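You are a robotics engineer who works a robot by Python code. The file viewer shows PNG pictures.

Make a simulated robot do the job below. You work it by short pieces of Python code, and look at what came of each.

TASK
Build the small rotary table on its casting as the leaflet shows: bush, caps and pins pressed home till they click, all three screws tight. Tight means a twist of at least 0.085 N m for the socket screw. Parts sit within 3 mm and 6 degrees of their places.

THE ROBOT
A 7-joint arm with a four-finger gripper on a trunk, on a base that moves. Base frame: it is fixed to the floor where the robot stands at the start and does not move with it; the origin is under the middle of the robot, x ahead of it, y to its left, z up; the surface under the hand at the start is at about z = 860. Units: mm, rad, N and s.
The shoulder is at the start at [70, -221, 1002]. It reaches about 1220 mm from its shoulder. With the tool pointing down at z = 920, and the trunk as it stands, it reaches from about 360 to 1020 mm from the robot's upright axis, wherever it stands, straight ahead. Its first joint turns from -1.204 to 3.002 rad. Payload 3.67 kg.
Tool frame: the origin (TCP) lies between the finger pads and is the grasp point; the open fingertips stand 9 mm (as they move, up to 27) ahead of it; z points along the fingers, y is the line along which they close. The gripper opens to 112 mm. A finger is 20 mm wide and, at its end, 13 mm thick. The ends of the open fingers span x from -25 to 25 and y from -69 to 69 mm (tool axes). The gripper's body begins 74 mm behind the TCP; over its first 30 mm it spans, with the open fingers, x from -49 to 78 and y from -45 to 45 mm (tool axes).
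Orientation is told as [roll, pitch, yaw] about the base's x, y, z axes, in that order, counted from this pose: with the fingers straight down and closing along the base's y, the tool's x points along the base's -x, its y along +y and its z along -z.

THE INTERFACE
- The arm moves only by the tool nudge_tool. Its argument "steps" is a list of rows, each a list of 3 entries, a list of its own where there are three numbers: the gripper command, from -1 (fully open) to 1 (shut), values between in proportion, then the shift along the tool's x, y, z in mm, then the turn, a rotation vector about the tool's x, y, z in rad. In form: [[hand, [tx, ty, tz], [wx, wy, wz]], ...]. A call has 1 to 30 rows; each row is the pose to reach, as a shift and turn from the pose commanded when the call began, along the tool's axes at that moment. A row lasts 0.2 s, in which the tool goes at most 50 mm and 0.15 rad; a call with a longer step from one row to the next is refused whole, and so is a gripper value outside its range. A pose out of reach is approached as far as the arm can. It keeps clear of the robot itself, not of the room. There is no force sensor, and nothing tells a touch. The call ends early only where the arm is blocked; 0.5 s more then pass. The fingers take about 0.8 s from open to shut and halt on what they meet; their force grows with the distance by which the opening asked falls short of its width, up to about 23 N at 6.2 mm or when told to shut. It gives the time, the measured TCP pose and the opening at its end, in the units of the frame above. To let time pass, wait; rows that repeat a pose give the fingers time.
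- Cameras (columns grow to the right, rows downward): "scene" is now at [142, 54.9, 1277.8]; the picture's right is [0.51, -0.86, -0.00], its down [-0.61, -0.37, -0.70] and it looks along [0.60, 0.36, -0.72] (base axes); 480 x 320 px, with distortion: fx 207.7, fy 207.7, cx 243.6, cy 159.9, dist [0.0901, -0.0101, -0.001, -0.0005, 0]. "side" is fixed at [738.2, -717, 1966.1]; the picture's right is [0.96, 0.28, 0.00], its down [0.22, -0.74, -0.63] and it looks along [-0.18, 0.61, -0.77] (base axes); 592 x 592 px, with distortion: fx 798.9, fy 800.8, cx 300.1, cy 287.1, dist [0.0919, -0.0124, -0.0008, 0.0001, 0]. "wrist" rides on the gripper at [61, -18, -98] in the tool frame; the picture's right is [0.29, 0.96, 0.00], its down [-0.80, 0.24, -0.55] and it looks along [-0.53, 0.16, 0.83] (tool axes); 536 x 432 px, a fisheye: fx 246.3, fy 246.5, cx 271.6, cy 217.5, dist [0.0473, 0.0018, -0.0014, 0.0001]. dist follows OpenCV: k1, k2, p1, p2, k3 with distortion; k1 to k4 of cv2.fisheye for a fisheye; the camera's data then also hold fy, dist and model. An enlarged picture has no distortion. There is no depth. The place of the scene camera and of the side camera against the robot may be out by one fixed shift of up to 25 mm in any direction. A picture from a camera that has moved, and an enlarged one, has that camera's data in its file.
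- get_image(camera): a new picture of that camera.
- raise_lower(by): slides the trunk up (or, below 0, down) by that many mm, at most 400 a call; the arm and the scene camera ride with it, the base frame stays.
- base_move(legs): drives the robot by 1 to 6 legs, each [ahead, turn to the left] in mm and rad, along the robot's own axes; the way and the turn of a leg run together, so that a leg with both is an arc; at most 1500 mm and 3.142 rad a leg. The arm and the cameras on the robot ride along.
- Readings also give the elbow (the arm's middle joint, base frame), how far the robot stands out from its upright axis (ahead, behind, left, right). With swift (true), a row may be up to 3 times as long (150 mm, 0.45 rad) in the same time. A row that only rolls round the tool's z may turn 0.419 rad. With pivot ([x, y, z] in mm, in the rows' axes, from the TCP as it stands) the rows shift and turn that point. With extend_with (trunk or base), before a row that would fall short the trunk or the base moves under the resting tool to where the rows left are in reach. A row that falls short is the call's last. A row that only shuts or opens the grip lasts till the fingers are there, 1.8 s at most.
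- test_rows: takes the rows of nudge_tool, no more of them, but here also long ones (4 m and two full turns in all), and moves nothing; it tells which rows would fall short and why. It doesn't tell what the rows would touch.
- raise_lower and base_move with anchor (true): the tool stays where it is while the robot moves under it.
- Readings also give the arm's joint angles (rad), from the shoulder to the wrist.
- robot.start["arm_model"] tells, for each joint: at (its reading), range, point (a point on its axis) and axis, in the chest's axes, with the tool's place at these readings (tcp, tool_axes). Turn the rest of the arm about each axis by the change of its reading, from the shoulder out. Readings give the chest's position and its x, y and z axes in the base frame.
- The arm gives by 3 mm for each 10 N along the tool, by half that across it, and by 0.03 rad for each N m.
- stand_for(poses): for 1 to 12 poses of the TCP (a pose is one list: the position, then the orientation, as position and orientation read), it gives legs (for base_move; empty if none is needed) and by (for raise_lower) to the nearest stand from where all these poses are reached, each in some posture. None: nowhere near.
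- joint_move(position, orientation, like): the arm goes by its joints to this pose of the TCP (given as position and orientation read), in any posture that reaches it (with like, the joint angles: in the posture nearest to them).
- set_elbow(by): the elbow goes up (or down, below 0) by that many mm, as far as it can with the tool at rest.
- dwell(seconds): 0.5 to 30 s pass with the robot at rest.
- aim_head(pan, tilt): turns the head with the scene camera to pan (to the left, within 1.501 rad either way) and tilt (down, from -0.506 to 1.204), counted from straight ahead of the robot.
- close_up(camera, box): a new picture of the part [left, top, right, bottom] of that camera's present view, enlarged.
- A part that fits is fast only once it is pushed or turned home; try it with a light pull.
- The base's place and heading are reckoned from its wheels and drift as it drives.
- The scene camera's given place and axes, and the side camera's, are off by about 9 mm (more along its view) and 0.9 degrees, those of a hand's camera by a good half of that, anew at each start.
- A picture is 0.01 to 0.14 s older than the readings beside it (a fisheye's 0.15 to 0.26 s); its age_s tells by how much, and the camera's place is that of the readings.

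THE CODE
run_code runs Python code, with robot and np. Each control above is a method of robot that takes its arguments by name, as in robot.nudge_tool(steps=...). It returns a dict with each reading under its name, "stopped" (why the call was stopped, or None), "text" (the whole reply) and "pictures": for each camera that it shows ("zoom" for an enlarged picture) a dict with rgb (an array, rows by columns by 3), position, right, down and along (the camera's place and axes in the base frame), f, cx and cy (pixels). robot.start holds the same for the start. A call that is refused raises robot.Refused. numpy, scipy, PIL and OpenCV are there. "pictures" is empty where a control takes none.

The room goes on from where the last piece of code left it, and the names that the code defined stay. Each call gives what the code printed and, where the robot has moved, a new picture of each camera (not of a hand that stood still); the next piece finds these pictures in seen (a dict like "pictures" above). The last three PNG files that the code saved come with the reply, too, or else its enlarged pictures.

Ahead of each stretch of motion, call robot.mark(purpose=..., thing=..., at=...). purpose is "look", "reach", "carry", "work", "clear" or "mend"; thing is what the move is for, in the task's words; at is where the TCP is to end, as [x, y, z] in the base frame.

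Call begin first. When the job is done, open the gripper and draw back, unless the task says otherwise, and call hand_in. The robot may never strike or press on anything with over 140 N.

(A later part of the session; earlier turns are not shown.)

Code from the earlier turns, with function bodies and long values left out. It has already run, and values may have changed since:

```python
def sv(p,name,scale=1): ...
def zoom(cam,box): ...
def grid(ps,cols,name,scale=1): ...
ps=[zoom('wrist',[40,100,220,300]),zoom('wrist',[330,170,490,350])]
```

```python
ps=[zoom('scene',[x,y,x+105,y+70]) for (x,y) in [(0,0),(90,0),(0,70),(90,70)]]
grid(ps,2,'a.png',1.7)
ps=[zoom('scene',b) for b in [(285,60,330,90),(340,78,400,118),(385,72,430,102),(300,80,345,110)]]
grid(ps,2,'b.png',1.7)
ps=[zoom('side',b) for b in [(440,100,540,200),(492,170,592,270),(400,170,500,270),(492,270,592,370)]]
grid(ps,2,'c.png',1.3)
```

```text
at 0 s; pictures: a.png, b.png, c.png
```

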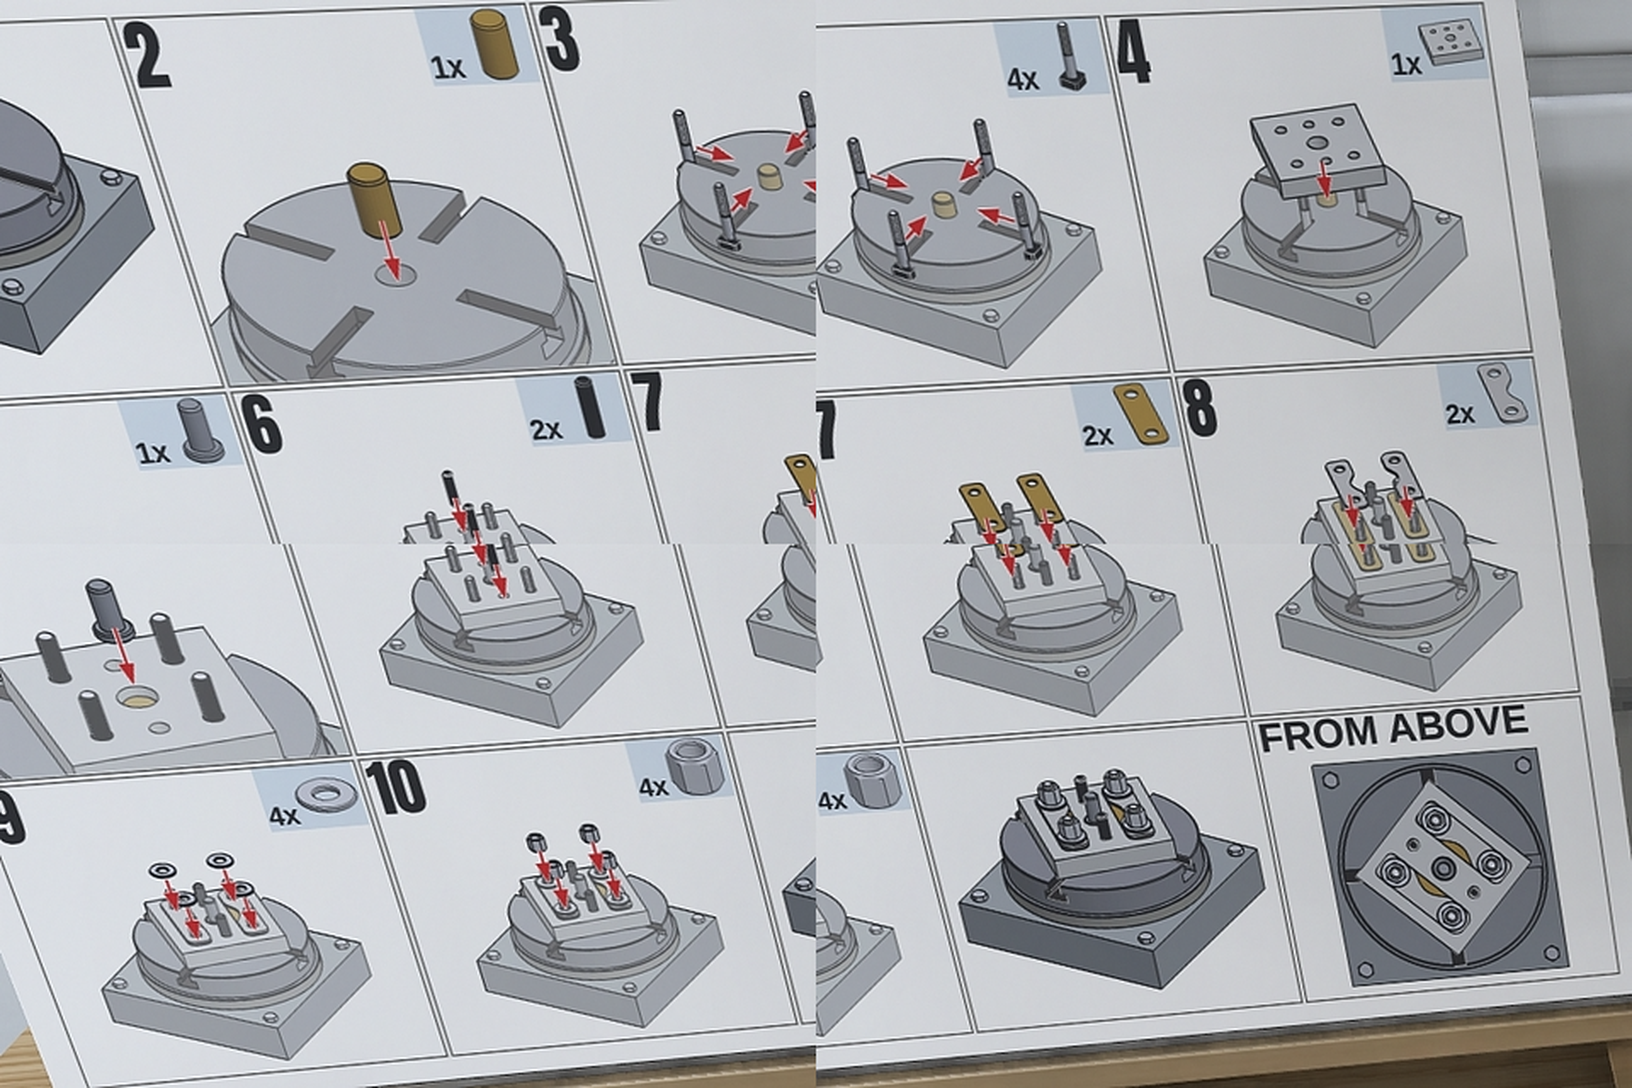

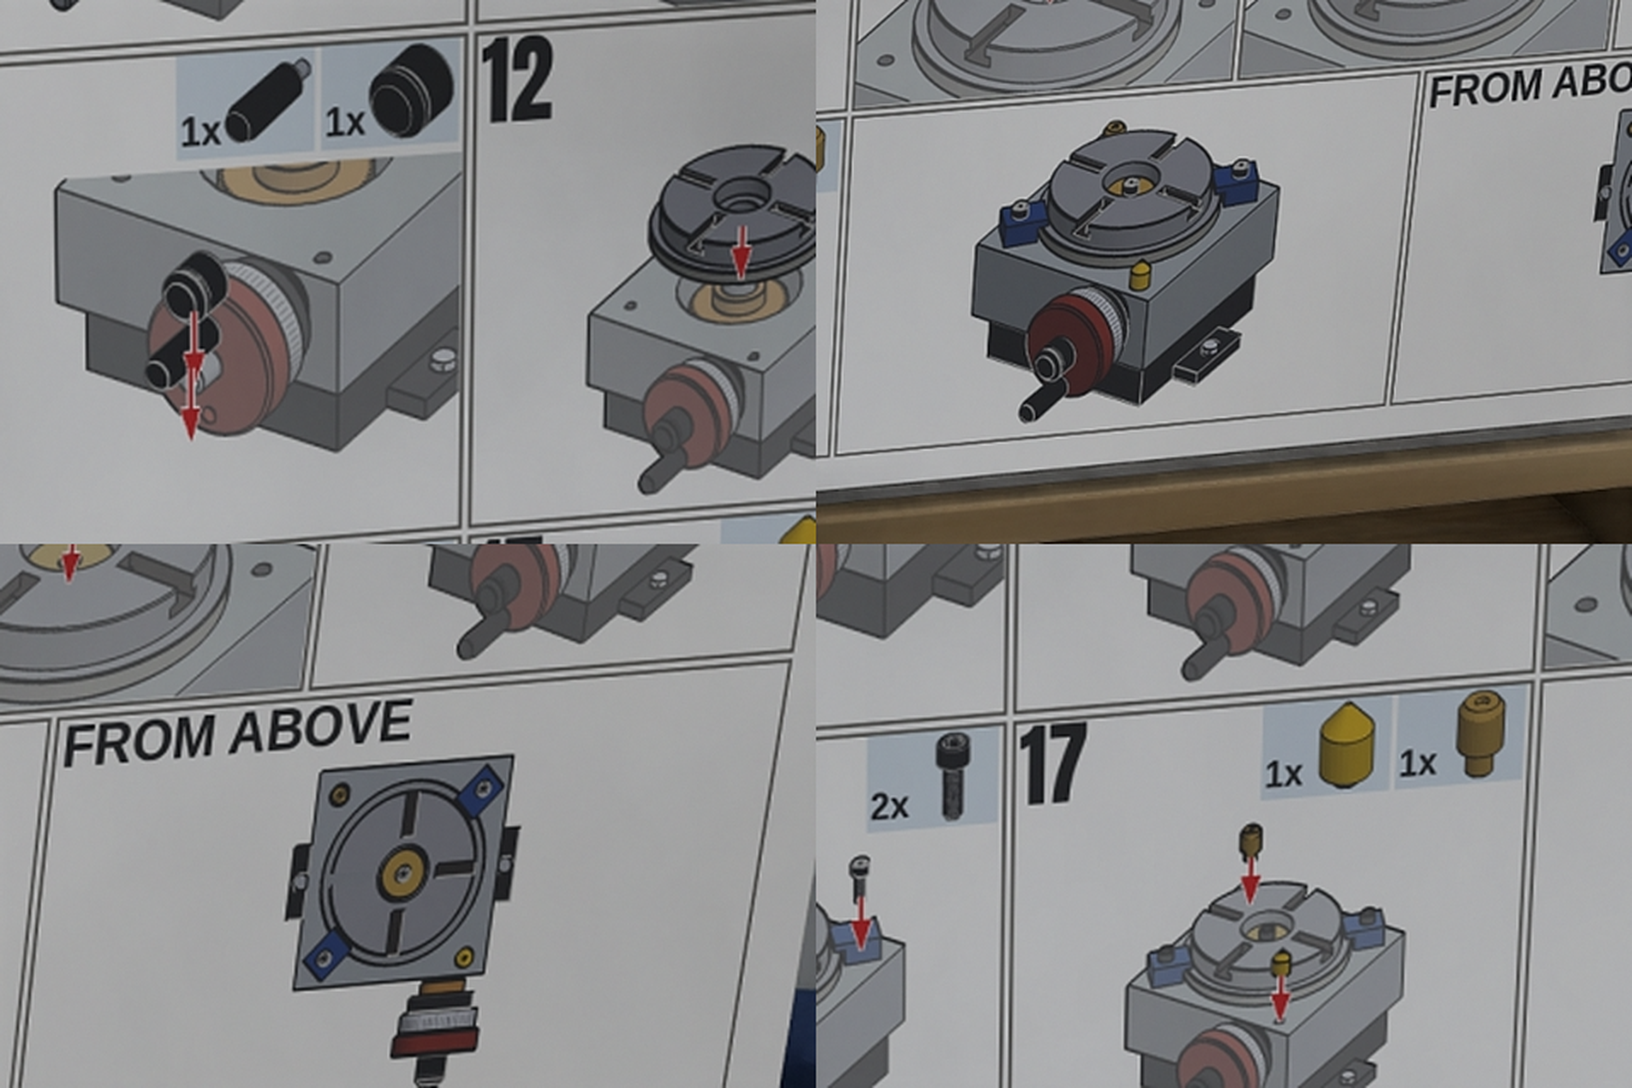

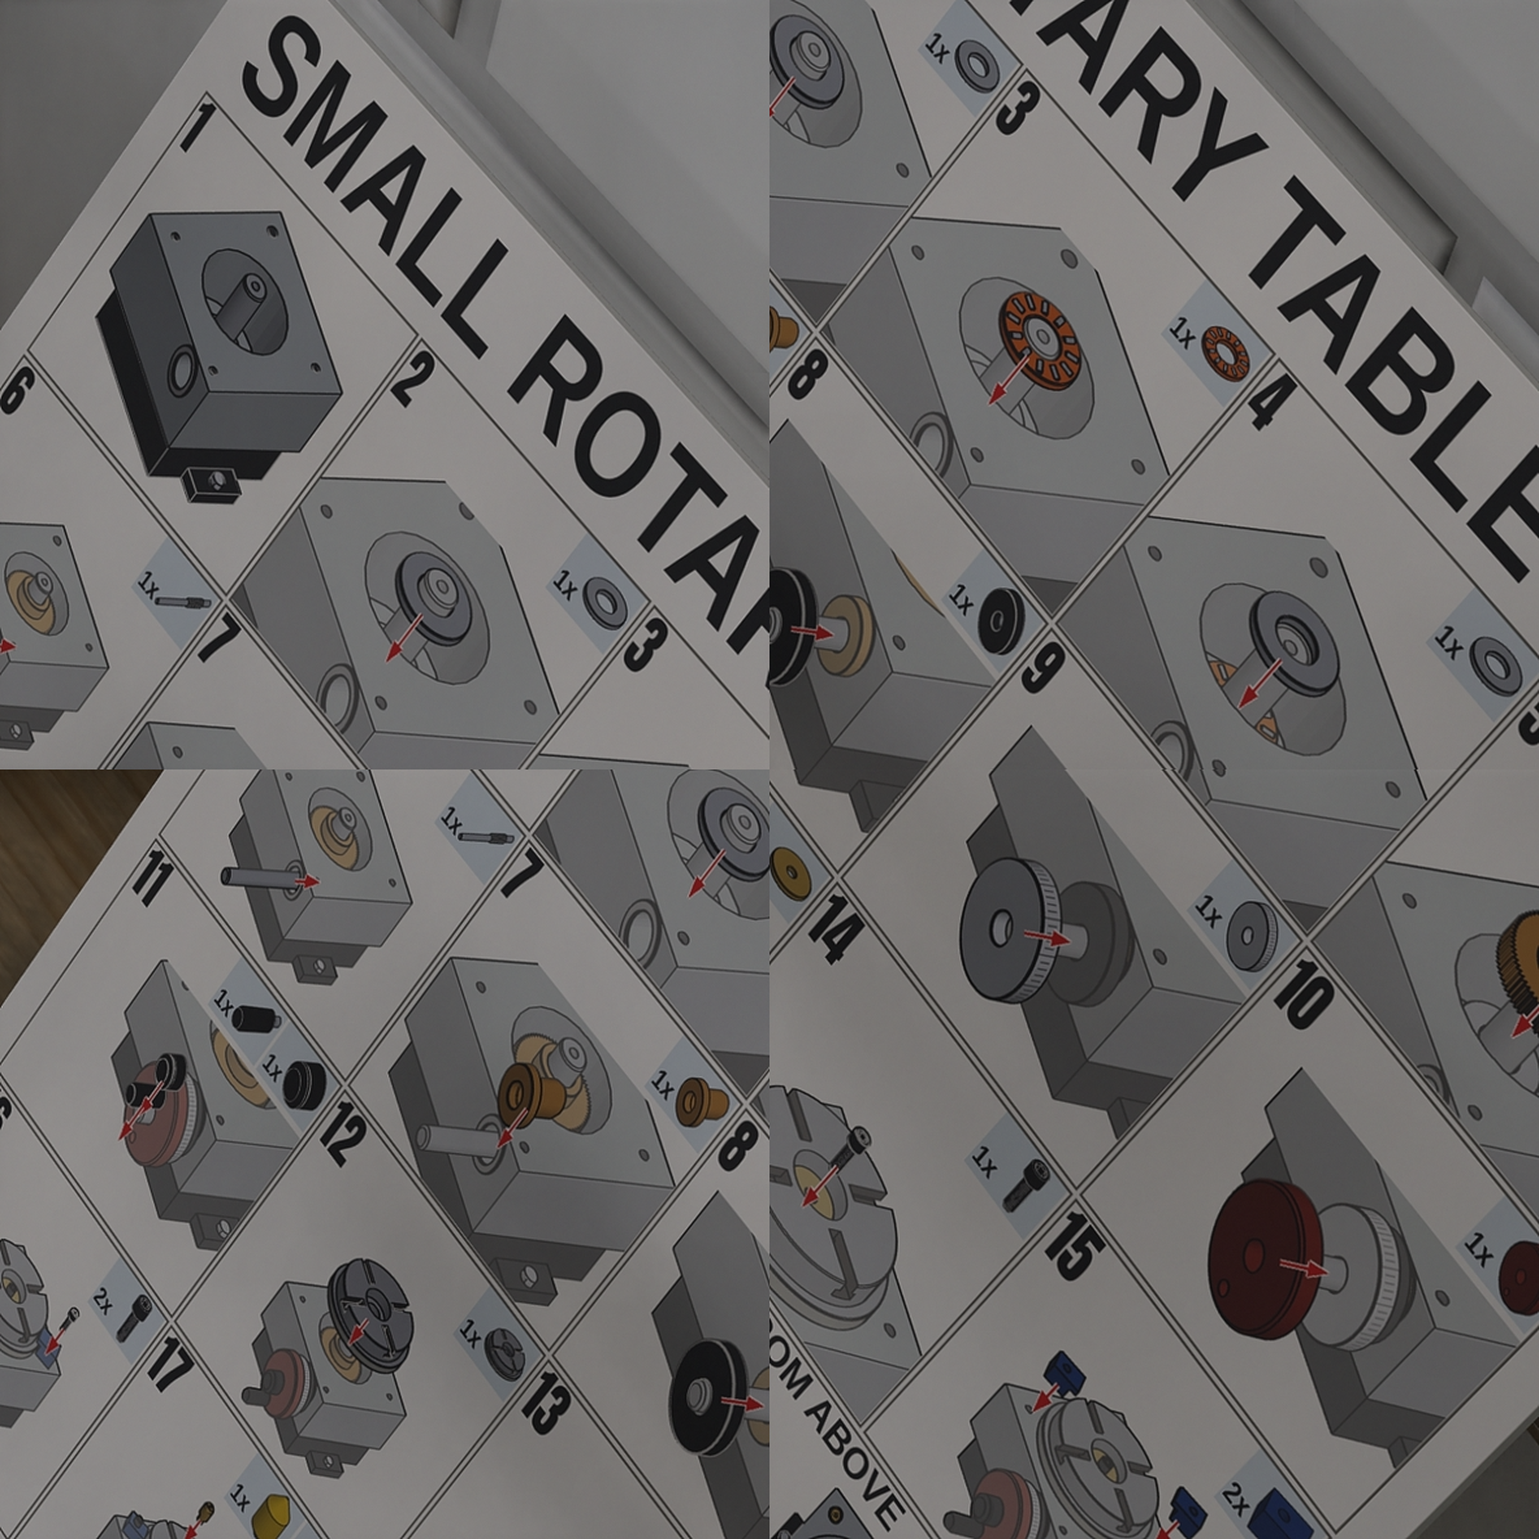

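```python
import cv2, pickle
from scipy.spatial.transform import Rotation as Rot
from scipy.optimize import least_squares
from scipy import ndimage as ndi
np.set_printoptions(precision=3,suppress=True,linewidth=160)
for k,p in robot.start['pictures'].items(): print(k,{a:b for a,b in p.items() if a!='rgb'})
for b in [(200,100,290,172),(0,0,90,72),(40,70,190,191)]:
    p=zoom('wrist',b); print({a:b for a,b in p.items() if a!='rgb'},p['rgb'].shape)
print({k:v for k,v in robot.start.items() if k not in('pictures','arm_model','text')})
r=robot.get_image(camera='wrist'); print(r.keys(), r['text'])
import os; print(os.cpu_count())
```

```text
scene {'position': array([ 142. ,   54.9, 1277.8]), 'right': array([ 0.514, -0.858, -0.   ]), 'down': array([-0.615, -0.368, -0.698]), 'along': array([ 0.598,  0.358, -0.717]), 'f': 207.7, 'cx': 243.6, 'cy': 159.9, 'fy': 207.7, 'dist': array([ 0.09 , -0.01 , -0.001, -0.001,  0.   ]), 'model': 'radial', 'age_s': 0.022}
wrist {'position': array([ 422.5,  216.8, 1310.8]), 'right': array([-0.289,  0.957,  0.   ]), 'down': array([0.798, 0.241, 0.553]), 'along': array([ 0.529,  0.16 , -0.833]), 'f': 246.3, 'cx': 271.6, 'cy': 217.5, 'fy': 246.5, 'dist': array([ 0.047,  0.002, -0.001,  0.   ]), 'model': 'fisheye', 'age_s': 0.23}
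side {'position': array([ 738.2, -717. , 1966.1]), 'right': array([0.96 , 0.279, 0.   ]), 'down': array([ 0.216, -0.744, -0.633]), 'along': array([-0.176,  0.608, -0.774]), 'f': 798.9, 'cx': 300.1, 'cy': 287.1, 'fy': 800.8, 'dist': array([ 0.092, -0.012, -0.001,  0.   ,  0.   ]), 'model': 'radial', 'age_s': 0.092}
{'position': array([ 422.5,  216.8, 1310.8]), 'right': array([-0.289,  0.957,  0.   ]), 'down': array([0.798, 0.241, 0.553]), 'along': array([ 0.529,  0.16 , -0.833]), 'f': 1340.6, 'cx': 428.4, 'cy': 744.4, 'age_s': 0.23} (536, 536, 3)
{'position': array([ 422.5,  216.8, 1310.8]), 'right': array([-0.289,  0.957,  0.   ]), 'down': array([0.798, 0.241, 0.553]), 'along': array([ 0.529,  0.16 , -0.833]), 'f': 399.2, 'cx': 855.8, 'cy': 855.8, 'age_s': 0.23} (536, 536, 3)
{'position': array([ 422.5,  216.8, 1310.8]), 'right': array([-0.289,  0.957,  0.   ]), 'down': array([0.798, 0.241, 0.553]), 'along': array([ 0.529,  0.16 , -0.833]), 'f': 463.9, 'cx': 695.0, 'cy': 514.9, 'age_s': 0.23} (536, 536, 3)
{'stopped': None, 't': 0.0, 'position': [484.5, 235.6, 1212.7], 'orientation': [0.002, -0.001, -0.001], 'opening': 111.8, 'joint angles': [2.96, -0.112, 0.881, 1.59, -0.072, -1.351, 0.901], 'elbow': [184.3, -138.3, 1502.7], 'trunk travel left (down, up)': [-450.0, 390.0], 'robot x, y, heading': [-0.9, 2.8, -0.004], 'stands out': [545.0, 280.0, 314.0, 300.0], 'chest position': [-0.0, 0.1, 1002.6], 'chest axes': [[1.0, 0.0, -0.0001], [0.0, 1.0, 0.0001], [0.0001, -0.0001, 1.0]], 'head pan, tilt': [0.539, 0.799]}
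dict_keys(['stopped', 'text', 'taken', 'pictures']) taken
2
at 0 s; pictures: 048_zoom.png, 049_zoom.png, 050_zoom.png
```

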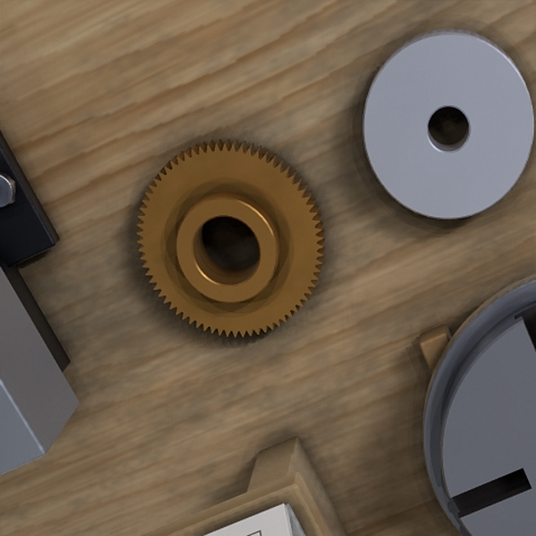

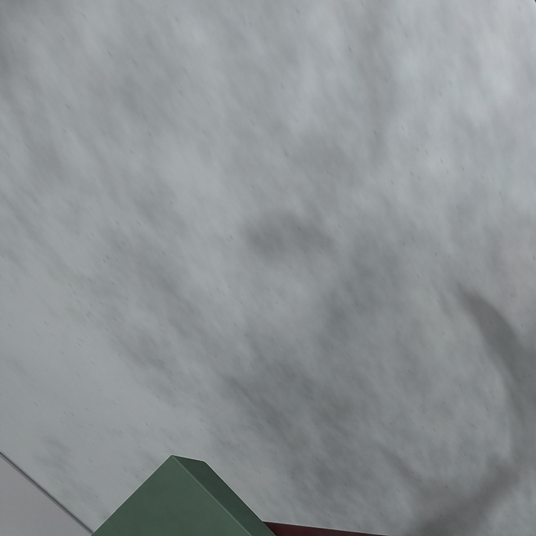

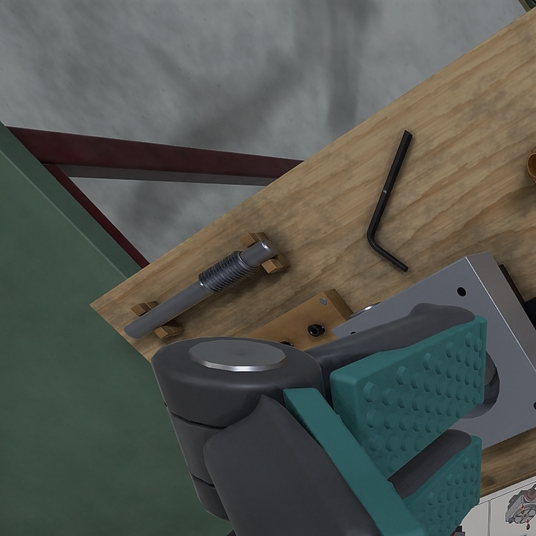

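```python
lib = r'''
import numpy as np, cv2, pickle, time
from PIL import Image
from scipy.spatial.transform import Rotation as Rot
from scipy.optimize import least_squares
from scipy import ndimage as ndi
A=lambda *a: np.array(a[0] if len(a)==1 else a,float)
def unit(v): v=np.asarray(v,float); return v/np.linalg.norm(v,axis=-1,keepdims=True)
def rv(v): return Rot.from_rotvec(v).as_matrix()
def campose(p,cal=None):
    R=np.stack([p['right'],p['down'],p['along']],1).astype(float)
    u,s,vt=np.linalg.svd(R); R=u@vt
    c=(CAL if cal is None else cal).get(p.get('cam'),np.zeros(6))
    return R@rv(c[:3]), np.asarray(p['position'],float)+R@c[3:]
def proj(p,P,cal=None):
    R,t=campose(p,cal); q=(np.asarray(P,float)-t)@R
    x=q[...,0]/q[...,2]; y=q[...,1]/q[...,2]
    m=p.get('model'); fy=p.get('fy',p['f'])
    if m=='fisheye':
        r=np.hypot(q[...,0],q[...,1]); th=np.arctan2(r,q[...,2]); k=p['dist']
        td=th*(1+k[0]*th**2+k[1]*th**4+k[2]*th**6+k[3]*th**8)
        x=q[...,0]*td/np.maximum(r,1e-9); y=q[...,1]*td/np.maximum(r,1e-9)
    elif m=='radial':
        k1,k2,p1,p2,k3=p['dist']; r2=x*x+y*y; g=1+k1*r2+k2*r2**2+k3*r2**3
        x,y=x*g+2*p1*x*y+p2*(r2+2*x*x), y*g+p1*(r2+2*y*y)+2*p2*x*y
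    return np.stack([p['f']*x+p['cx'],fy*y+p['cy']],-1)
def ray(p,uv,cal=None):
    R,t=campose(p,cal); uv=np.asarray(uv,float); m=p.get('model')
    K=np.array([[p['f'],0,p['cx']],[0,p.get('fy',p['f']),p['cy']],[0,0,1]])
    if m=='fisheye': xy=cv2.fisheye.undistortPoints(uv.reshape(-1,1,2),K,np.array(p['dist'],float)).reshape(uv.shape)
    elif m=='radial': xy=cv2.undistortPoints(uv.reshape(-1,1,2),K,np.array(p['dist'],float)).reshape(uv.shape)
    else: xy=(uv-[p['cx'],p['cy']])/p['f']
    d=np.concatenate([xy,np.ones(xy.shape[:-1]+(1,))],-1)@R.T
    return t,unit(d)
def hit(p,uv,z=None,P0=None,n=None,cal=None):
    t,d=ray(p,uv,cal)
    if z is not None: P0=A(0,0,z); n=A(0,0,1)
    s=((P0-t)@n)/(d@n); return t+d*np.asarray(s)[...,None]
def tri(obs,cal=None):
    M=np.zeros((3,3)); b=np.zeros(3); rs=[ray(p,uv,cal) for p,uv in obs]
    for t,d in rs: Q=np.eye(3)-np.outer(d,d); M+=Q; b+=Q@t
    X=np.linalg.solve(M,b)
    return X,[round(float(np.linalg.norm(np.cross(X-t,d))),2) for t,d in rs]
SZ={'scene':(480,320),'side':(592,592),'wrist':(536,432)}
def zoom(cam,box):
    p=robot.close_up(camera=cam,box=[float(b) for b in box])['pictures']['zoom']; p['cam']=cam; return p
def full(cam):
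    p=robot.get_image(camera=cam)['pictures'][cam]; p['cam']=cam; return p
def view(cam,P,half,fp=None):
    "enlarged picture about the point P, half = half width in mm"
    fp=fp or full(cam); R,t=campose(fp); P=np.asarray(P,float); W,H=SZ[cam]
    c=proj(fp,P); hw=fp['f']*half/np.linalg.norm(P-t)
    if cam!='wrist': hw=fp['f']*half/((P-t)@R[:,2])
    hh=hw*(H/W if cam=='scene' else 1); hw=min(hw,W/2); hh=min(hh,H/2)
    cx=np.clip(c[0],hw,W-hw); cy=np.clip(c[1],hh,H-hh)
    return zoom(cam,[max(cx-hw,0),max(cy-hh,0),min(cx+hw,W),min(cy+hh,H)])
def samp(p,uv,order=1):
    uv=np.asarray(uv,np.float32); sh=uv.shape[:-1]; u=uv.reshape(-1,2); im=p['rgb'].astype(np.float32)
    o=np.stack([ndi.map_coordinates(im[...,k],[u[:,1],u[:,0]],order=order,cval=np.nan) for k in range(3)],-1)
    return o.reshape(sh+(3,))
def ortho(p,x0,x1,y0,y1,z,res,cal=None):
    "top view: rows run from x1 down to x0, columns from y1 to y0"
    xs=np.arange(x1,x0,-res); ys=np.arange(y1,y0,-res)
    X,Y=np.meshgrid(xs,ys,indexing='ij'); uv=proj(p,np.stack([X,Y,np.full_like(X,z)],-1),cal).astype(np.float32)
    return cv2.remap(p['rgb'],uv[...,0],uv[...,1],cv2.INTER_CUBIC)
'''
CAL={}
open('lib.py','w').write(lib); exec(lib)
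S0={c:full(c) for c in SZ}
np.set_printoptions(precision=5)
for c in SZ: print(c,S0[c]['position'],S0[c]['right'],S0[c]['down'],S0[c]['along'])
np.set_printoptions(precision=2)
# rough landmarks: (side, scene) pixel pairs in the full pictures
L={'post':((348,299),(343,137.5)),'red':((232.5,260),(260,213.5)),'black':((266,222),(226,183)),'dial':((317.5,235.5),(250,157)),'table':((368,208),(241.5,126))}
for k,(a,b) in L.items(): print(k,*tri([(S0['side'],a),(S0['scene'],b)]))
print(hit(S0['side'],(204,66),z=885))
```

```text
scene [ 142.    54.9 1277.8] [ 0.5137 -0.858  -0.0001] [-0.6148 -0.368  -0.6975] [ 0.5984  0.3584 -0.7166]
side [ 738.2 -717.  1966.1] [0.9603 0.2788 0.    ] [ 0.2159 -0.7435 -0.6329] [-0.1765  0.6078 -0.7742]
wrist [ 422.5  216.8 1310.8] [-0.289   0.9573  0.0001] [0.7977 0.2408 0.5529] [ 0.5293  0.1598 -0.8332]
post [588.37  57.57 966.11] [7.08, 7.08]
red [356.41 146.66 888.84] [7.56, 7.56]
black [386.35 254.11 886.88] [6.94, 6.94]
dial [488.67 246.1  889.99] [6.06, 6.06]
table [565.95 318.96 912.99] [4.84, 4.84]
[108.38 682.6  885.  ]
at 0 s; pictures: none, as the robot has not moved
```

```python
def mosaic(cam,x0,x1,y0,y1,z,res,boxes):
    out=None
    for b in boxes:
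        p=zoom(cam,b); o=ortho(p,x0,x1,y0,y1,z,res)
        m=ortho(dict(p,rgb=np.full_like(p['rgb'],255)),x0,x1,y0,y1,z,res)[...,0]>=254
        if out is None: out=o
        out[m]=o[m]
    return out
def gridlines(o,x0,x1,y0,y1,res,step=100):
    o=o.copy()
    for x in np.arange(np.ceil(x0/step)*step,x1,step):
        r=int((x1-x)/res); cv2.line(o,(0,r),(o.shape[1],r),(0,255,0),1); cv2.putText(o,'x%d'%x,(2,r-3),0,.45,(255,255,0),1)
    for y in np.arange(np.ceil(y0/step)*step,y1,step):
        c=int((y1-y)/res); cv2.line(o,(c,0),(c,o.shape[0]),(0,255,0),1); cv2.putText(o,'y%d'%y,(c+2,12),0,.45,(255,255,0),1)
    return o
bx=[[x,y,x+200,y+200] for x in (0,196,392) for y in (0,196,392)]
o=mosaic('side',-300,1000,-450,950,865,1.0,bx)
sv(gridlines(o,-300,1000,-450,950,1.0),'a.png')
```

```text
at 0 s; pictures: a.png
```

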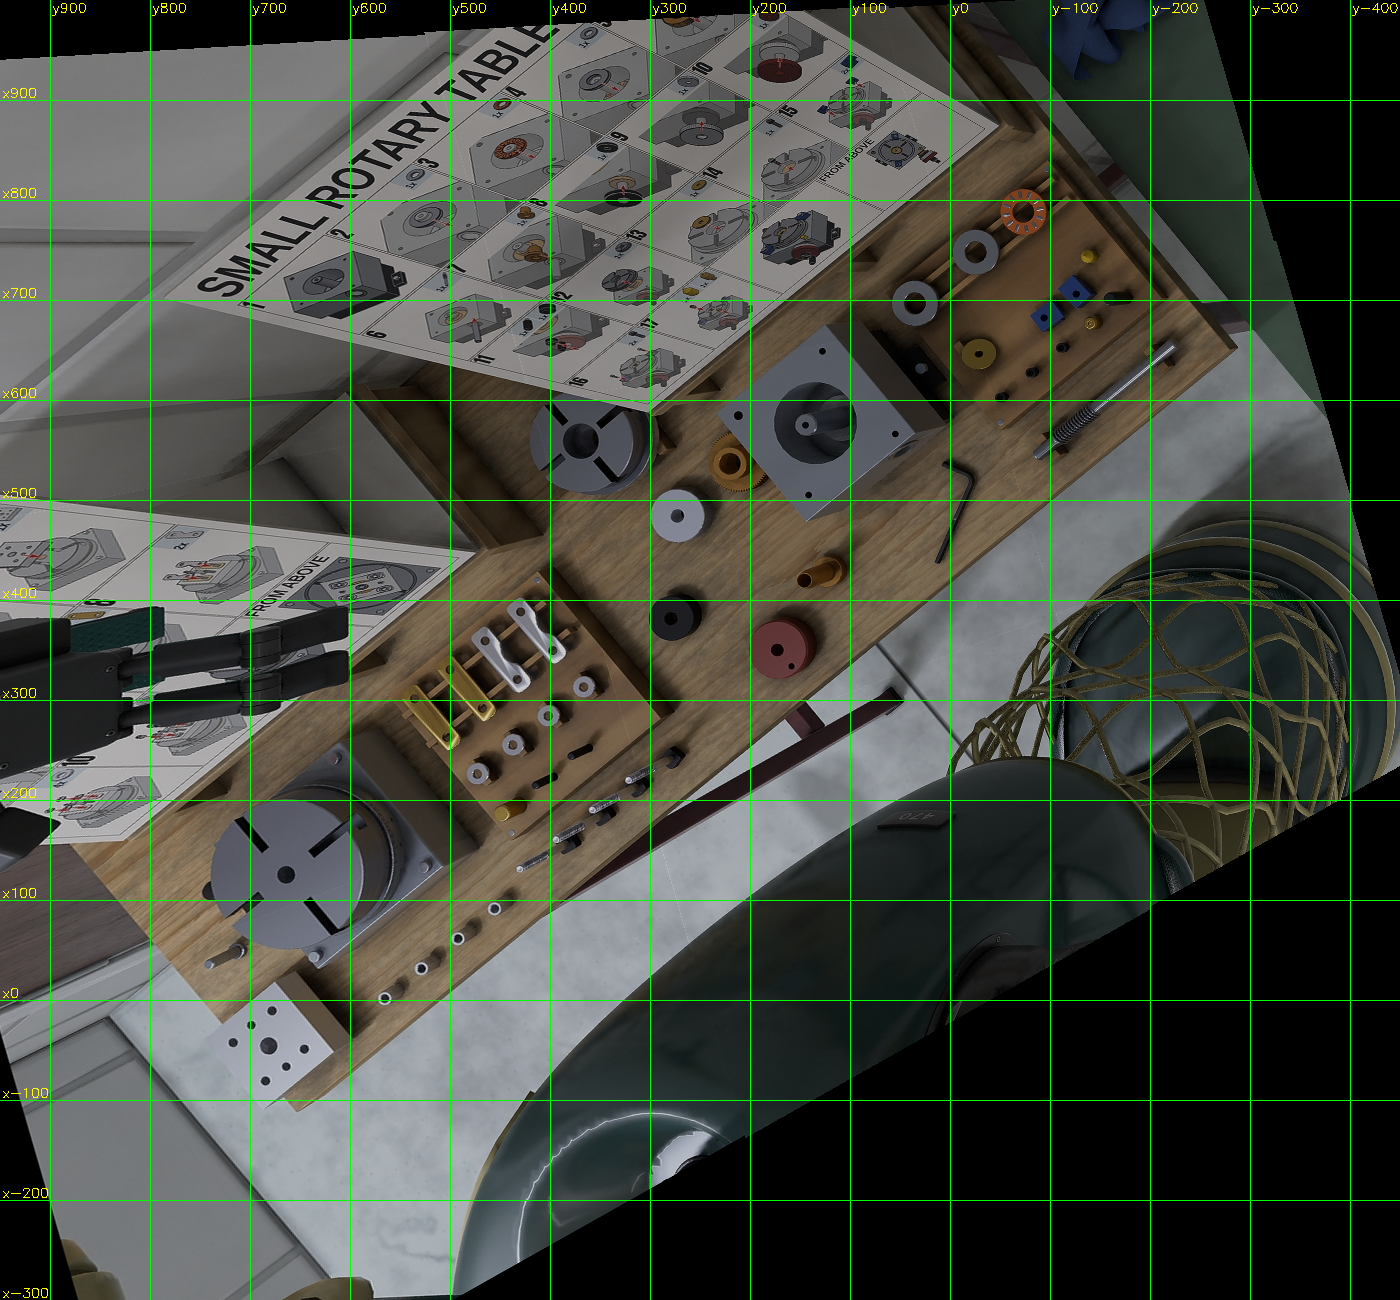

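```python
lib2 = r'''
def basis(n):
    n=unit(n); a=np.cross(A(0,0,1),n) if abs(n[2])<0.9 else np.cross(A(0,1,0),n); a=unit(a); return a,np.cross(n,a)
def circ(C,r,n=(0,0,1),N=90,ang=None):
    a,b=basis(n); t=np.linspace(0,2*np.pi,N,endpoint=False) if ang is None else np.asarray(ang)
    return np.asarray(C,float)+r*(np.cos(t)[:,None]*a+np.sin(t)[:,None]*b)
def edges(p,C,r,n=(0,0,1),s=2.0,sign=0,arcs=None,N=120,chan=None,sm=1.0):
    "edge pixels near a circle; sign +1: brighter outside"
    a,b=basis(n); C=np.asarray(C,float)
    t=np.linspace(0,2*np.pi,N,endpoint=False)
    if arcs is not None:
        d=np.degrees(t); t=t[np.any([((d-lo)%360)<=((hi-lo)%360 or 360) for lo,hi in arcs],0)]
    e=np.cos(t)[:,None]*a+np.sin(t)[:,None]*b
    u0=proj(p,C+r*e); u1=proj(p,C+(r+0.1)*e); k=np.linalg.norm(u1-u0,axis=1)/0.1
    M=max(int(2*s*np.median(k)*2),15)|1; rs=np.linspace(r-s,r+s,M)
    uv=proj(p,C+rs[None,:,None]*e[:,None,:]); im=samp(p,uv)
    bad=np.isnan(im).any((1,2)); im=np.nan_to_num(im)
    if chan is not None: im=(im@np.asarray(chan,float))[...,None]
    g=ndi.gaussian_filter1d(im,2.0*sm,axis=1,order=1,mode='nearest')
    G=np.linalg.norm(g,axis=2) if sign==0 else sign*g.mean(2)
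    i=G[:,1:-1].argmax(1)+1; j=np.arange(len(t)); y0,y1,y2=G[j,i-1],G[j,i],G[j,i+1]
    dd=np.clip(0.5*(y0-y2)/np.minimum(y0-2*y1+y2,-1e-9),-.5,.5)
    rr=rs[i]+dd*(rs[1]-rs[0]); ok=(~bad)&(y1>0.25)&(i>1)&(i<M-2)
    P=C+rr[:,None]*e
    return proj(p,P[ok]),y1[ok]
def fitc(p,C,r,n=(0,0,1),s=2.0,sign=0,arcs=None,fixr=False,chan=None,it=3,tol=None):
    "circle in the plane through C; gives centre, radius, rms, inlier pixels"
    C=np.asarray(C,float).copy(); a,b=basis(n); n=unit(n); rng=np.random.default_rng(0)
    pxmm=np.linalg.norm(proj(p,C+a)-proj(p,C))*.5+np.linalg.norm(proj(p,C+b)-proj(p,C))*.5
    tol=tol or max(0.8/pxmm,0.08)
    for k in range(it):
        uv,w=edges(p,C,r,n,s,sign,arcs,chan=chan)
        if len(uv)<8: return None
        Q=hit(p,uv,P0=C,n=n)-C; q=np.stack([Q@a,Q@b],1); best=None
        for _ in range(300):
            z=q[rng.choice(len(q),3,replace=False)]
            try: sol=np.linalg.solve(np.c_[2*z,np.ones(3)],(z**2).sum(1))
            except: continue
            c=sol[:2]; rr=np.sqrt(max(sol[2]+c@c,1e-6))
            if abs(rr-r)>(0.5 if fixr else s) or np.linalg.norm(c)>1.5*s: continue
            m=abs(np.linalg.norm(q-c,axis=1)-rr)<tol; sc=np.sqrt(w[m]).sum()
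            if best is None or sc>best[0]: best=(sc,c,rr,m)
        if best is None: return None
        _,c,rr,m=best
        for _ in range(2):
            f=lambda x: np.linalg.norm(q[m]-x[:2],axis=1)-(r if fixr else x[2])
            o=least_squares(f,[*c,rr],loss='soft_l1',f_scale=tol/2); c=o.x[:2]; rr=r if fixr else o.x[2]
            m2=abs(np.linalg.norm(q-c,axis=1)-rr)<tol*1.3
            if m2.sum()>=6: m=m2
        C=C+c[0]*a+c[1]*b; r=rr; s=max(s*0.5,min(s,3.5/pxmm))
    return dict(C=C,r=r,rms=float(np.std(np.linalg.norm(q[m]-c,axis=1))),uv=uv[m],n=int(m.sum()),px=proj(p,C),nrm=n)
def draw(p,curves=(),pts=(),scale=1.0):
    im=cv2.resize(p['rgb'],None,fx=scale,fy=scale,interpolation=cv2.INTER_CUBIC) if scale!=1 else p['rgb'].copy()
    cols=[(0,255,0),(255,0,255),(0,255,255),(255,255,0),(255,80,80)]
    T=lambda u:((np.asarray(u)+.5)*scale-.5)
    for k,c in enumerate(curves):
        for u in T(proj(p,np.atleast_2d(c))):
            if np.all(np.abs(u)<5000): cv2.circle(im,(int(round(u[0])),int(round(u[1]))),1 if len(np.atleast_2d(c))<5 else 0,cols[k%5],-1)
    for k,c in enumerate(pts):
        for u in T(np.atleast_2d(c)): cv2.circle(im,(int(round(u[0])),int(round(u[1]))),1,(255,0,0),-1)
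    return im
def bright(im,g=0.6): return (255*(np.asarray(im)/255.)**g).astype(np.uint8)
'''
open('lib2.py','w').write(lib2); exec(lib2)
# landmark guesses, as pixels of the full pictures
G={'h_fl':dict(side=(309.2,291.8),scene=(318.4,157.0),wrist=(165.5,113),z=955,r=3),
   'h_bl':dict(side=(362.0,272.4),scene=(307.5,129.3),wrist=(199.5,162.3),z=955,r=3.5),
   'h_br':dict(side=(387.2,315.8),scene=(351.5,126.5),z=955,r=3),
   'h_fr':dict(side=(330,338.0),scene=(373.9,154.7),z=955,r=3),
   'post':dict(side=(348,299),scene=(343.2,136.4),z=965,r=3),
   'red':dict(side=(232.2,260.5),scene=(260.2,213.5),wrist=(240,22),z=885,r=6),
   'black':dict(side=(266.1,223.5),scene=(225.5,183.8),wrist=(298,56),z=885,r=6),
   'dial':dict(side=(317.5,236.8),scene=(250,157.5),wrist=(275,110.5),z=885,r=6),
   'table':dict(side=(368.2,209.5),scene=(241.6,126.4),wrist=(300.5,163),z=910,r=15),
   'gear':dict(side=(337.5,263),scene=(278.5,151.2),wrist=(236,128.5),z=890,r=10)}
ims=[]
for c in SZ:
    for k,g in G.items():
        if c in g:
            P=hit(S0[c],g[c],z=g['z']); p=view(c,P,55 if c!='side' else 80,S0[c]); g['p'+c]=p; g['P'+c]=P
            im=draw(p,[circ(P,g['r'])]); u=proj(p,P).astype(int); im=np.pad(im,((100,100),(100,100),(0,0)))[u[1]:u[1]+200,u[0]:u[0]+200].copy()
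            cv2.putText(im,k+' '+c,(2,14),0,.5,(255,255,0),1); ims.append(im)
grid(ims,7,'a.png')
```

```text
at 0 s; pictures: a.png
```

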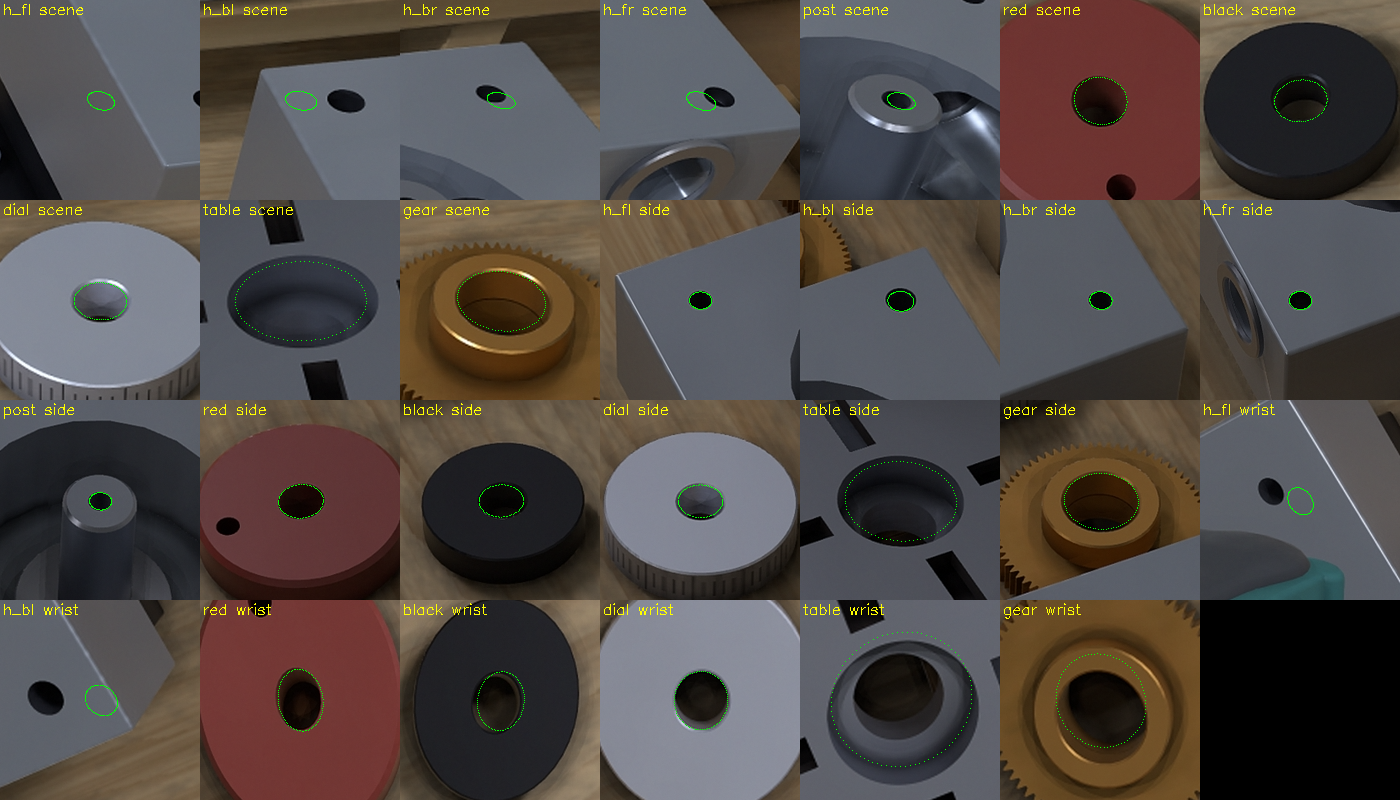

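```python
adj={('h_fl','scene'):(104,-2),('h_bl','scene'):(45,0),('h_br','scene'):(-10,-7),('h_fr','scene'):(18,-3),('post','scene'):(-2,-1),('h_fl','wrist'):(-29,-9),('h_bl','wrist'):(-55,-3),('table','wrist'):(2,13),('gear','wrist'):(3,4)}
rad={'table':17,'gear':10.3,'h_bl':4,'black':6.3,'dial':6.3,'red':6.2}
OBS=[]; ims=[]
for c in SZ:
    for k,g in G.items():
        if c in g:
            p=g['p'+c]; u=proj(p,g['P'+c])+adj.get((k,c),(0,0)); P=hit(p,u,z=g['z'])
            r0=rad.get(k,g['r']); sg=1
            if k=='gear': r0=15; sg=0
            if k=='black': r0=20; sg=0
            f=fitc(p,P,r0,s=1.5,sign=sg)
            if f is None: print('fail',k,c); continue
            OBS.append((k,p,f['px'])); print(k,c,round(f['r'],2),round(f['rms'],3),f['n'])
            im=draw(p,[circ(f['C'],f['r'])]); u=f['px'].astype(int); im=np.pad(im,((100,100),(100,100),(0,0)))[u[1]:u[1]+200,u[0]:u[0]+200].copy()
            cv2.putText(im,k+' '+c,(2,14),0,.5,(255,255,0),1); ims.append(im)
grid(ims,7,'a.png')
```

```text
h_fl scene 3.18 0.017 120
h_bl scene 4.22 0.047 120
h_br scene 3.21 0.037 120
h_fr scene 3.2 0.027 120
post scene 3.23 0.034 120
red scene 6.4 0.033 120
black scene 21.97 0.096 97
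dial scene 6.5 0.053 109
table scene 17.43 0.097 120
gear scene 16.08 0.078 107
h_fl side 3.13 0.019 120
h_bl side 4.12 0.021 120
h_br side 3.12 0.02 120
h_fr side 3.11 0.021 120
post side 3.16 0.017 120
red side 6.27 0.037 120
black side 21.64 0.107 97
dial side 6.72 0.081 93
table side 17.09 0.072 120
gear side 15.69 0.114 96
h_fl wrist 2.96 0.013 120
h_bl wrist 3.9 0.018 120
red wrist 6.03 0.044 119
black wrist 21.06 0.041 102
dial wrist 6.06 0.044 118
table wrist 16.22 0.032 120
gear wrist 15.16 0.085 66
at 0 s; pictures: a.png
```

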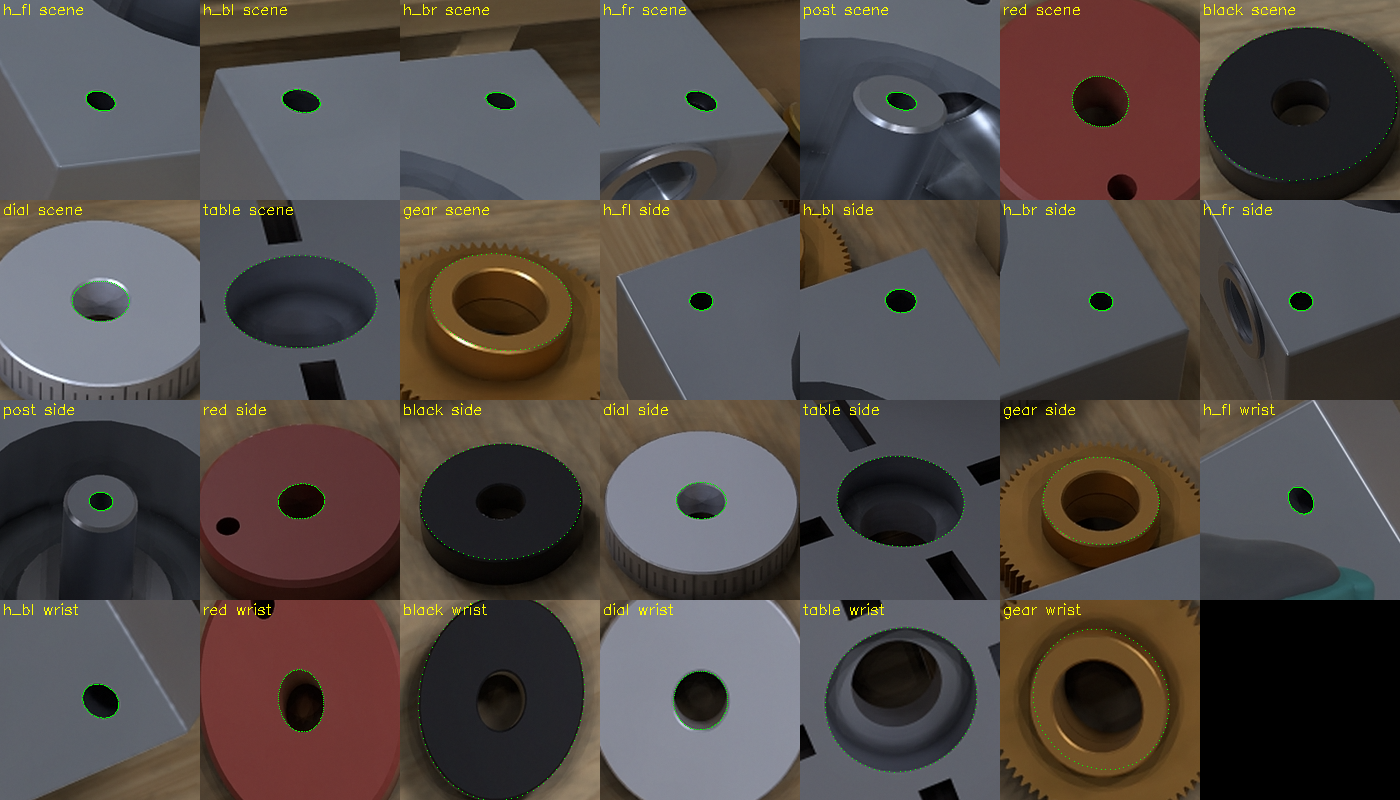

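```python
def BA(OBS,groups={},X0=None,verbose=True):
    names=sorted({o[0] for o in OBS}); names=[n for n in names if sum(o[0]==n for o in OBS)>=2]
    obs=[o for o in OBS if o[0] in names]; idx={n:i for i,n in enumerate(names)}
    X=np.array([tri([(o[1],o[2]) for o in obs if o[0]==n])[0] for n in names])
    cams=list(SZ); gs=sorted(set(groups.values()))
    sig={'wrist':[.006]*3+[3]*3,'scene':[.012]*3+[15]*3,'side':[.012]*3+[15]*3}
    x0=np.r_[np.concatenate([CAL.get(c,np.zeros(6)) for c in cams]),[np.mean([X[idx[n],2] for n in names if groups.get(n)==g]) for g in gs],X.ravel()]
    def un(x): return {c:x[6*i:6*i+6] for i,c in enumerate(cams)},dict(zip(gs,x[18:18+len(gs)])),x[18+len(gs):].reshape(-1,3)
    def res(x):
        cal,gz,X=un(x); r=[]
        for o in obs: r.append((proj(o[1],X[idx[o[0]]],cal)-o[2])/0.4)
        for c in cams: r.append(cal[c]/sig[c])
        r.append([(X[idx[n],2]-gz[g])/0.05 for n,g in groups.items() if n in idx])
        return np.concatenate(r)
    o=least_squares(res,x0,loss='soft_l1',x_scale='jac'); cal,gz,X=un(o.x)
    if verbose:
        for c in cams: print(c,np.degrees(cal[c][:3]),cal[c][3:])
        print(gz); e=o.fun[:2*len(obs)].reshape(-1,2)*.4; print('px',np.round(np.linalg.norm(e,axis=1),1))
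    return cal,gz,dict(zip(names,X))
grp={k:'top' for k in ['h_fl','h_bl','h_br','h_fr']}
cal,gz,PT=BA([o for o in OBS if o[0] not in('gear',) and (o[0],o[1]['cam']) not in [('dial','scene'),('dial','side')]],grp)
for k,v in PT.items(): print(k,v)
CAL.update(cal)
print(np.degrees(np.arctan2(*(PT['h_br']-PT['h_fr'])[1::-1])), np.degrees(np.arctan2(*(PT['h_bl']-PT['h_fl'])[1::-1])))
for a,b in [('h_fl','h_br'),('h_fr','h_bl')]: print(np.linalg.norm(PT[a]-PT['post']),np.linalg.norm(PT[b]-PT['post']))
```

```text
scene [-0.69 -0.26 -0.01] [ 2.25  5.44 21.95]
side [-0.4  -0.55  0.11] [ 8.11 10.46  2.3 ]
wrist [ 0.02 -0.14  0.11] [ 0.25  0.02 -0.98]
{'top': np.float64(931.3197145118443)}
px [0.1 0.2 0.1 0.2 0.1 0.  0.  0.  0.1 0.1 0.1 0.2 0.1 0.  0.  0.  0.1 0.1 0.  0.  0.1]
black [384.95 250.08 865.13]
h_bl [595.41 129.1  931.32]
h_br [655.38  51.79 931.33]
h_fl [522.08  64.52 931.32]
h_fr [578.83 -15.37 931.31]
post [588.7   58.17 943.43]
red [355.56 142.81 869.04]
table [564.16 314.55 889.08]
41.261602840260934 41.37358111468484
68.01108707080265 68.06717728954553
75.17622561329661 72.27602019355916
at 0 s; pictures: none, as the robot has not moved
```

```python
lib3=r'''
def setW(o,yaw):
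    global WO,WY,WR
    WO=A(o[0],o[1],0); WY=yaw; WR=rv([0,0,yaw])
def B(*w): return WO+A(*w)@WR.T
def W(P): return (np.asarray(P,float)-WO)@WR
def orthoW(p,X0,X1,Y0,Y1,z,res,lines=0):
    xs=np.arange(X1,X0,-res); ys=np.arange(Y1,Y0,-res)
    X,Y=np.meshgrid(xs,ys,indexing='ij'); uv=proj(p,B(np.stack([X,Y,np.full_like(X,z,dtype=float)],-1))).astype(np.float32)
    o=cv2.remap(p['rgb'],uv[...,0],uv[...,1],cv2.INTER_CUBIC)
    return ticks(o,X0,X1,Y0,Y1,res,lines) if lines else o
def ticks(o,X0,X1,Y0,Y1,res,step):
    o=o.copy(); xs=np.arange(np.ceil(X0/step)*step,X1,step); ys=np.arange(np.ceil(Y0/step)*step,Y1+1e-6,step)
    for x in xs:
        r=int(round((X1-x)/res)); cv2.putText(o,'%g'%x,(2,r+4),0,.4,(255,255,0),1)
        for y in ys: cv2.drawMarker(o,(int(round((Y1-y)/res)),r),(0,255,0),cv2.MARKER_CROSS,5,1)
    for y in ys: cv2.putText(o,'%g'%y,(int((Y1-y)/res)-12,12),0,.4,(255,255,0),1)
    return o
def mosaicW(cam,X0,X1,Y0,Y1,z,res,tile=90,lines=0):
    fp=full(cam); out=None
    xs=np.arange(X1,X0,-res); ys=np.arange(Y1,Y0,-res); out=np.zeros((len(xs),len(ys),3),np.uint8); n=int(tile/res)
    for i in range(0,len(xs),n):
        for j in range(0,len(ys),n):
            X,Y=np.meshgrid(xs[i:i+n],ys[j:j+n],indexing='ij'); P=B(np.stack([X,Y,np.full_like(X,z,dtype=float)],-1))
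            p=view(cam,P.mean((0,1)),tile*(1.0 if cam=='scene' else .8),fp); uv=proj(p,P).astype(np.float32)
            out[i:i+n,j:j+n]=cv2.remap(p['rgb'],uv[...,0],uv[...,1],cv2.INTER_CUBIC)
    return ticks(out,X0,X1,Y0,Y1,res,lines) if lines else out
def crop(im,u,h=100):
    u=np.round(u).astype(int); u=np.clip(u,0,[im.shape[1],im.shape[0]]); return np.pad(im,((h,h),(h,h),(0,0)))[u[1]:u[1]+2*h,u[0]:u[0]+2*h].copy()
def mfit(ps,C,r,s=2.0,n=(0,0,1),name='',ims=None,opts=None,h=110,**kw):
    C=np.asarray(C,float); 
    for it in range(2):
        fs=[fitc(p,C,r,n,s,**dict(kw,**(opts[i] if opts else {}))) for i,p in enumerate(ps)]
        ob=[(p,f['px']) for p,f in zip(ps,fs) if f]
        if len(ob)<2: print(name,'fail'); return None
        C,e=tri(ob); r=np.median([f['r']*np.linalg.norm(C-campose(p)[1])/np.linalg.norm(f['C']-campose(p)[1]) for p,f in zip(ps,fs) if f]); s=min(s,1.0)
    print(name,W(C),'r',[round(f['r'],2) for f in fs if f],'n',[f['n'] for f in fs if f],'miss',e)
    if ims is not None:
        for p in ps:
            im=crop(draw(dict(p,rgb=bright(p['rgb'],.75)),[circ(C,r,n)]),proj(p,C),h); cv2.putText(im,name,(2,14),0,.5,(255,255,0),1); ims.append(im)
    return dict(C=C,r=r,obs=ob)
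'''
open('lib3.py','w').write(lib3); exec(lib3)
setW(PT['post'],np.radians(39.54))
o=mosaicW('side',-220,180,-330,130,872,0.33,lines=20); sv(bright(o,.7),'a.png')
o=mosaicW('scene',-220,180,-330,130,872,0.33,lines=20); sv(bright(o,.8),'b.png')
```

```text
at 0 s; pictures: a.png, b.png
```

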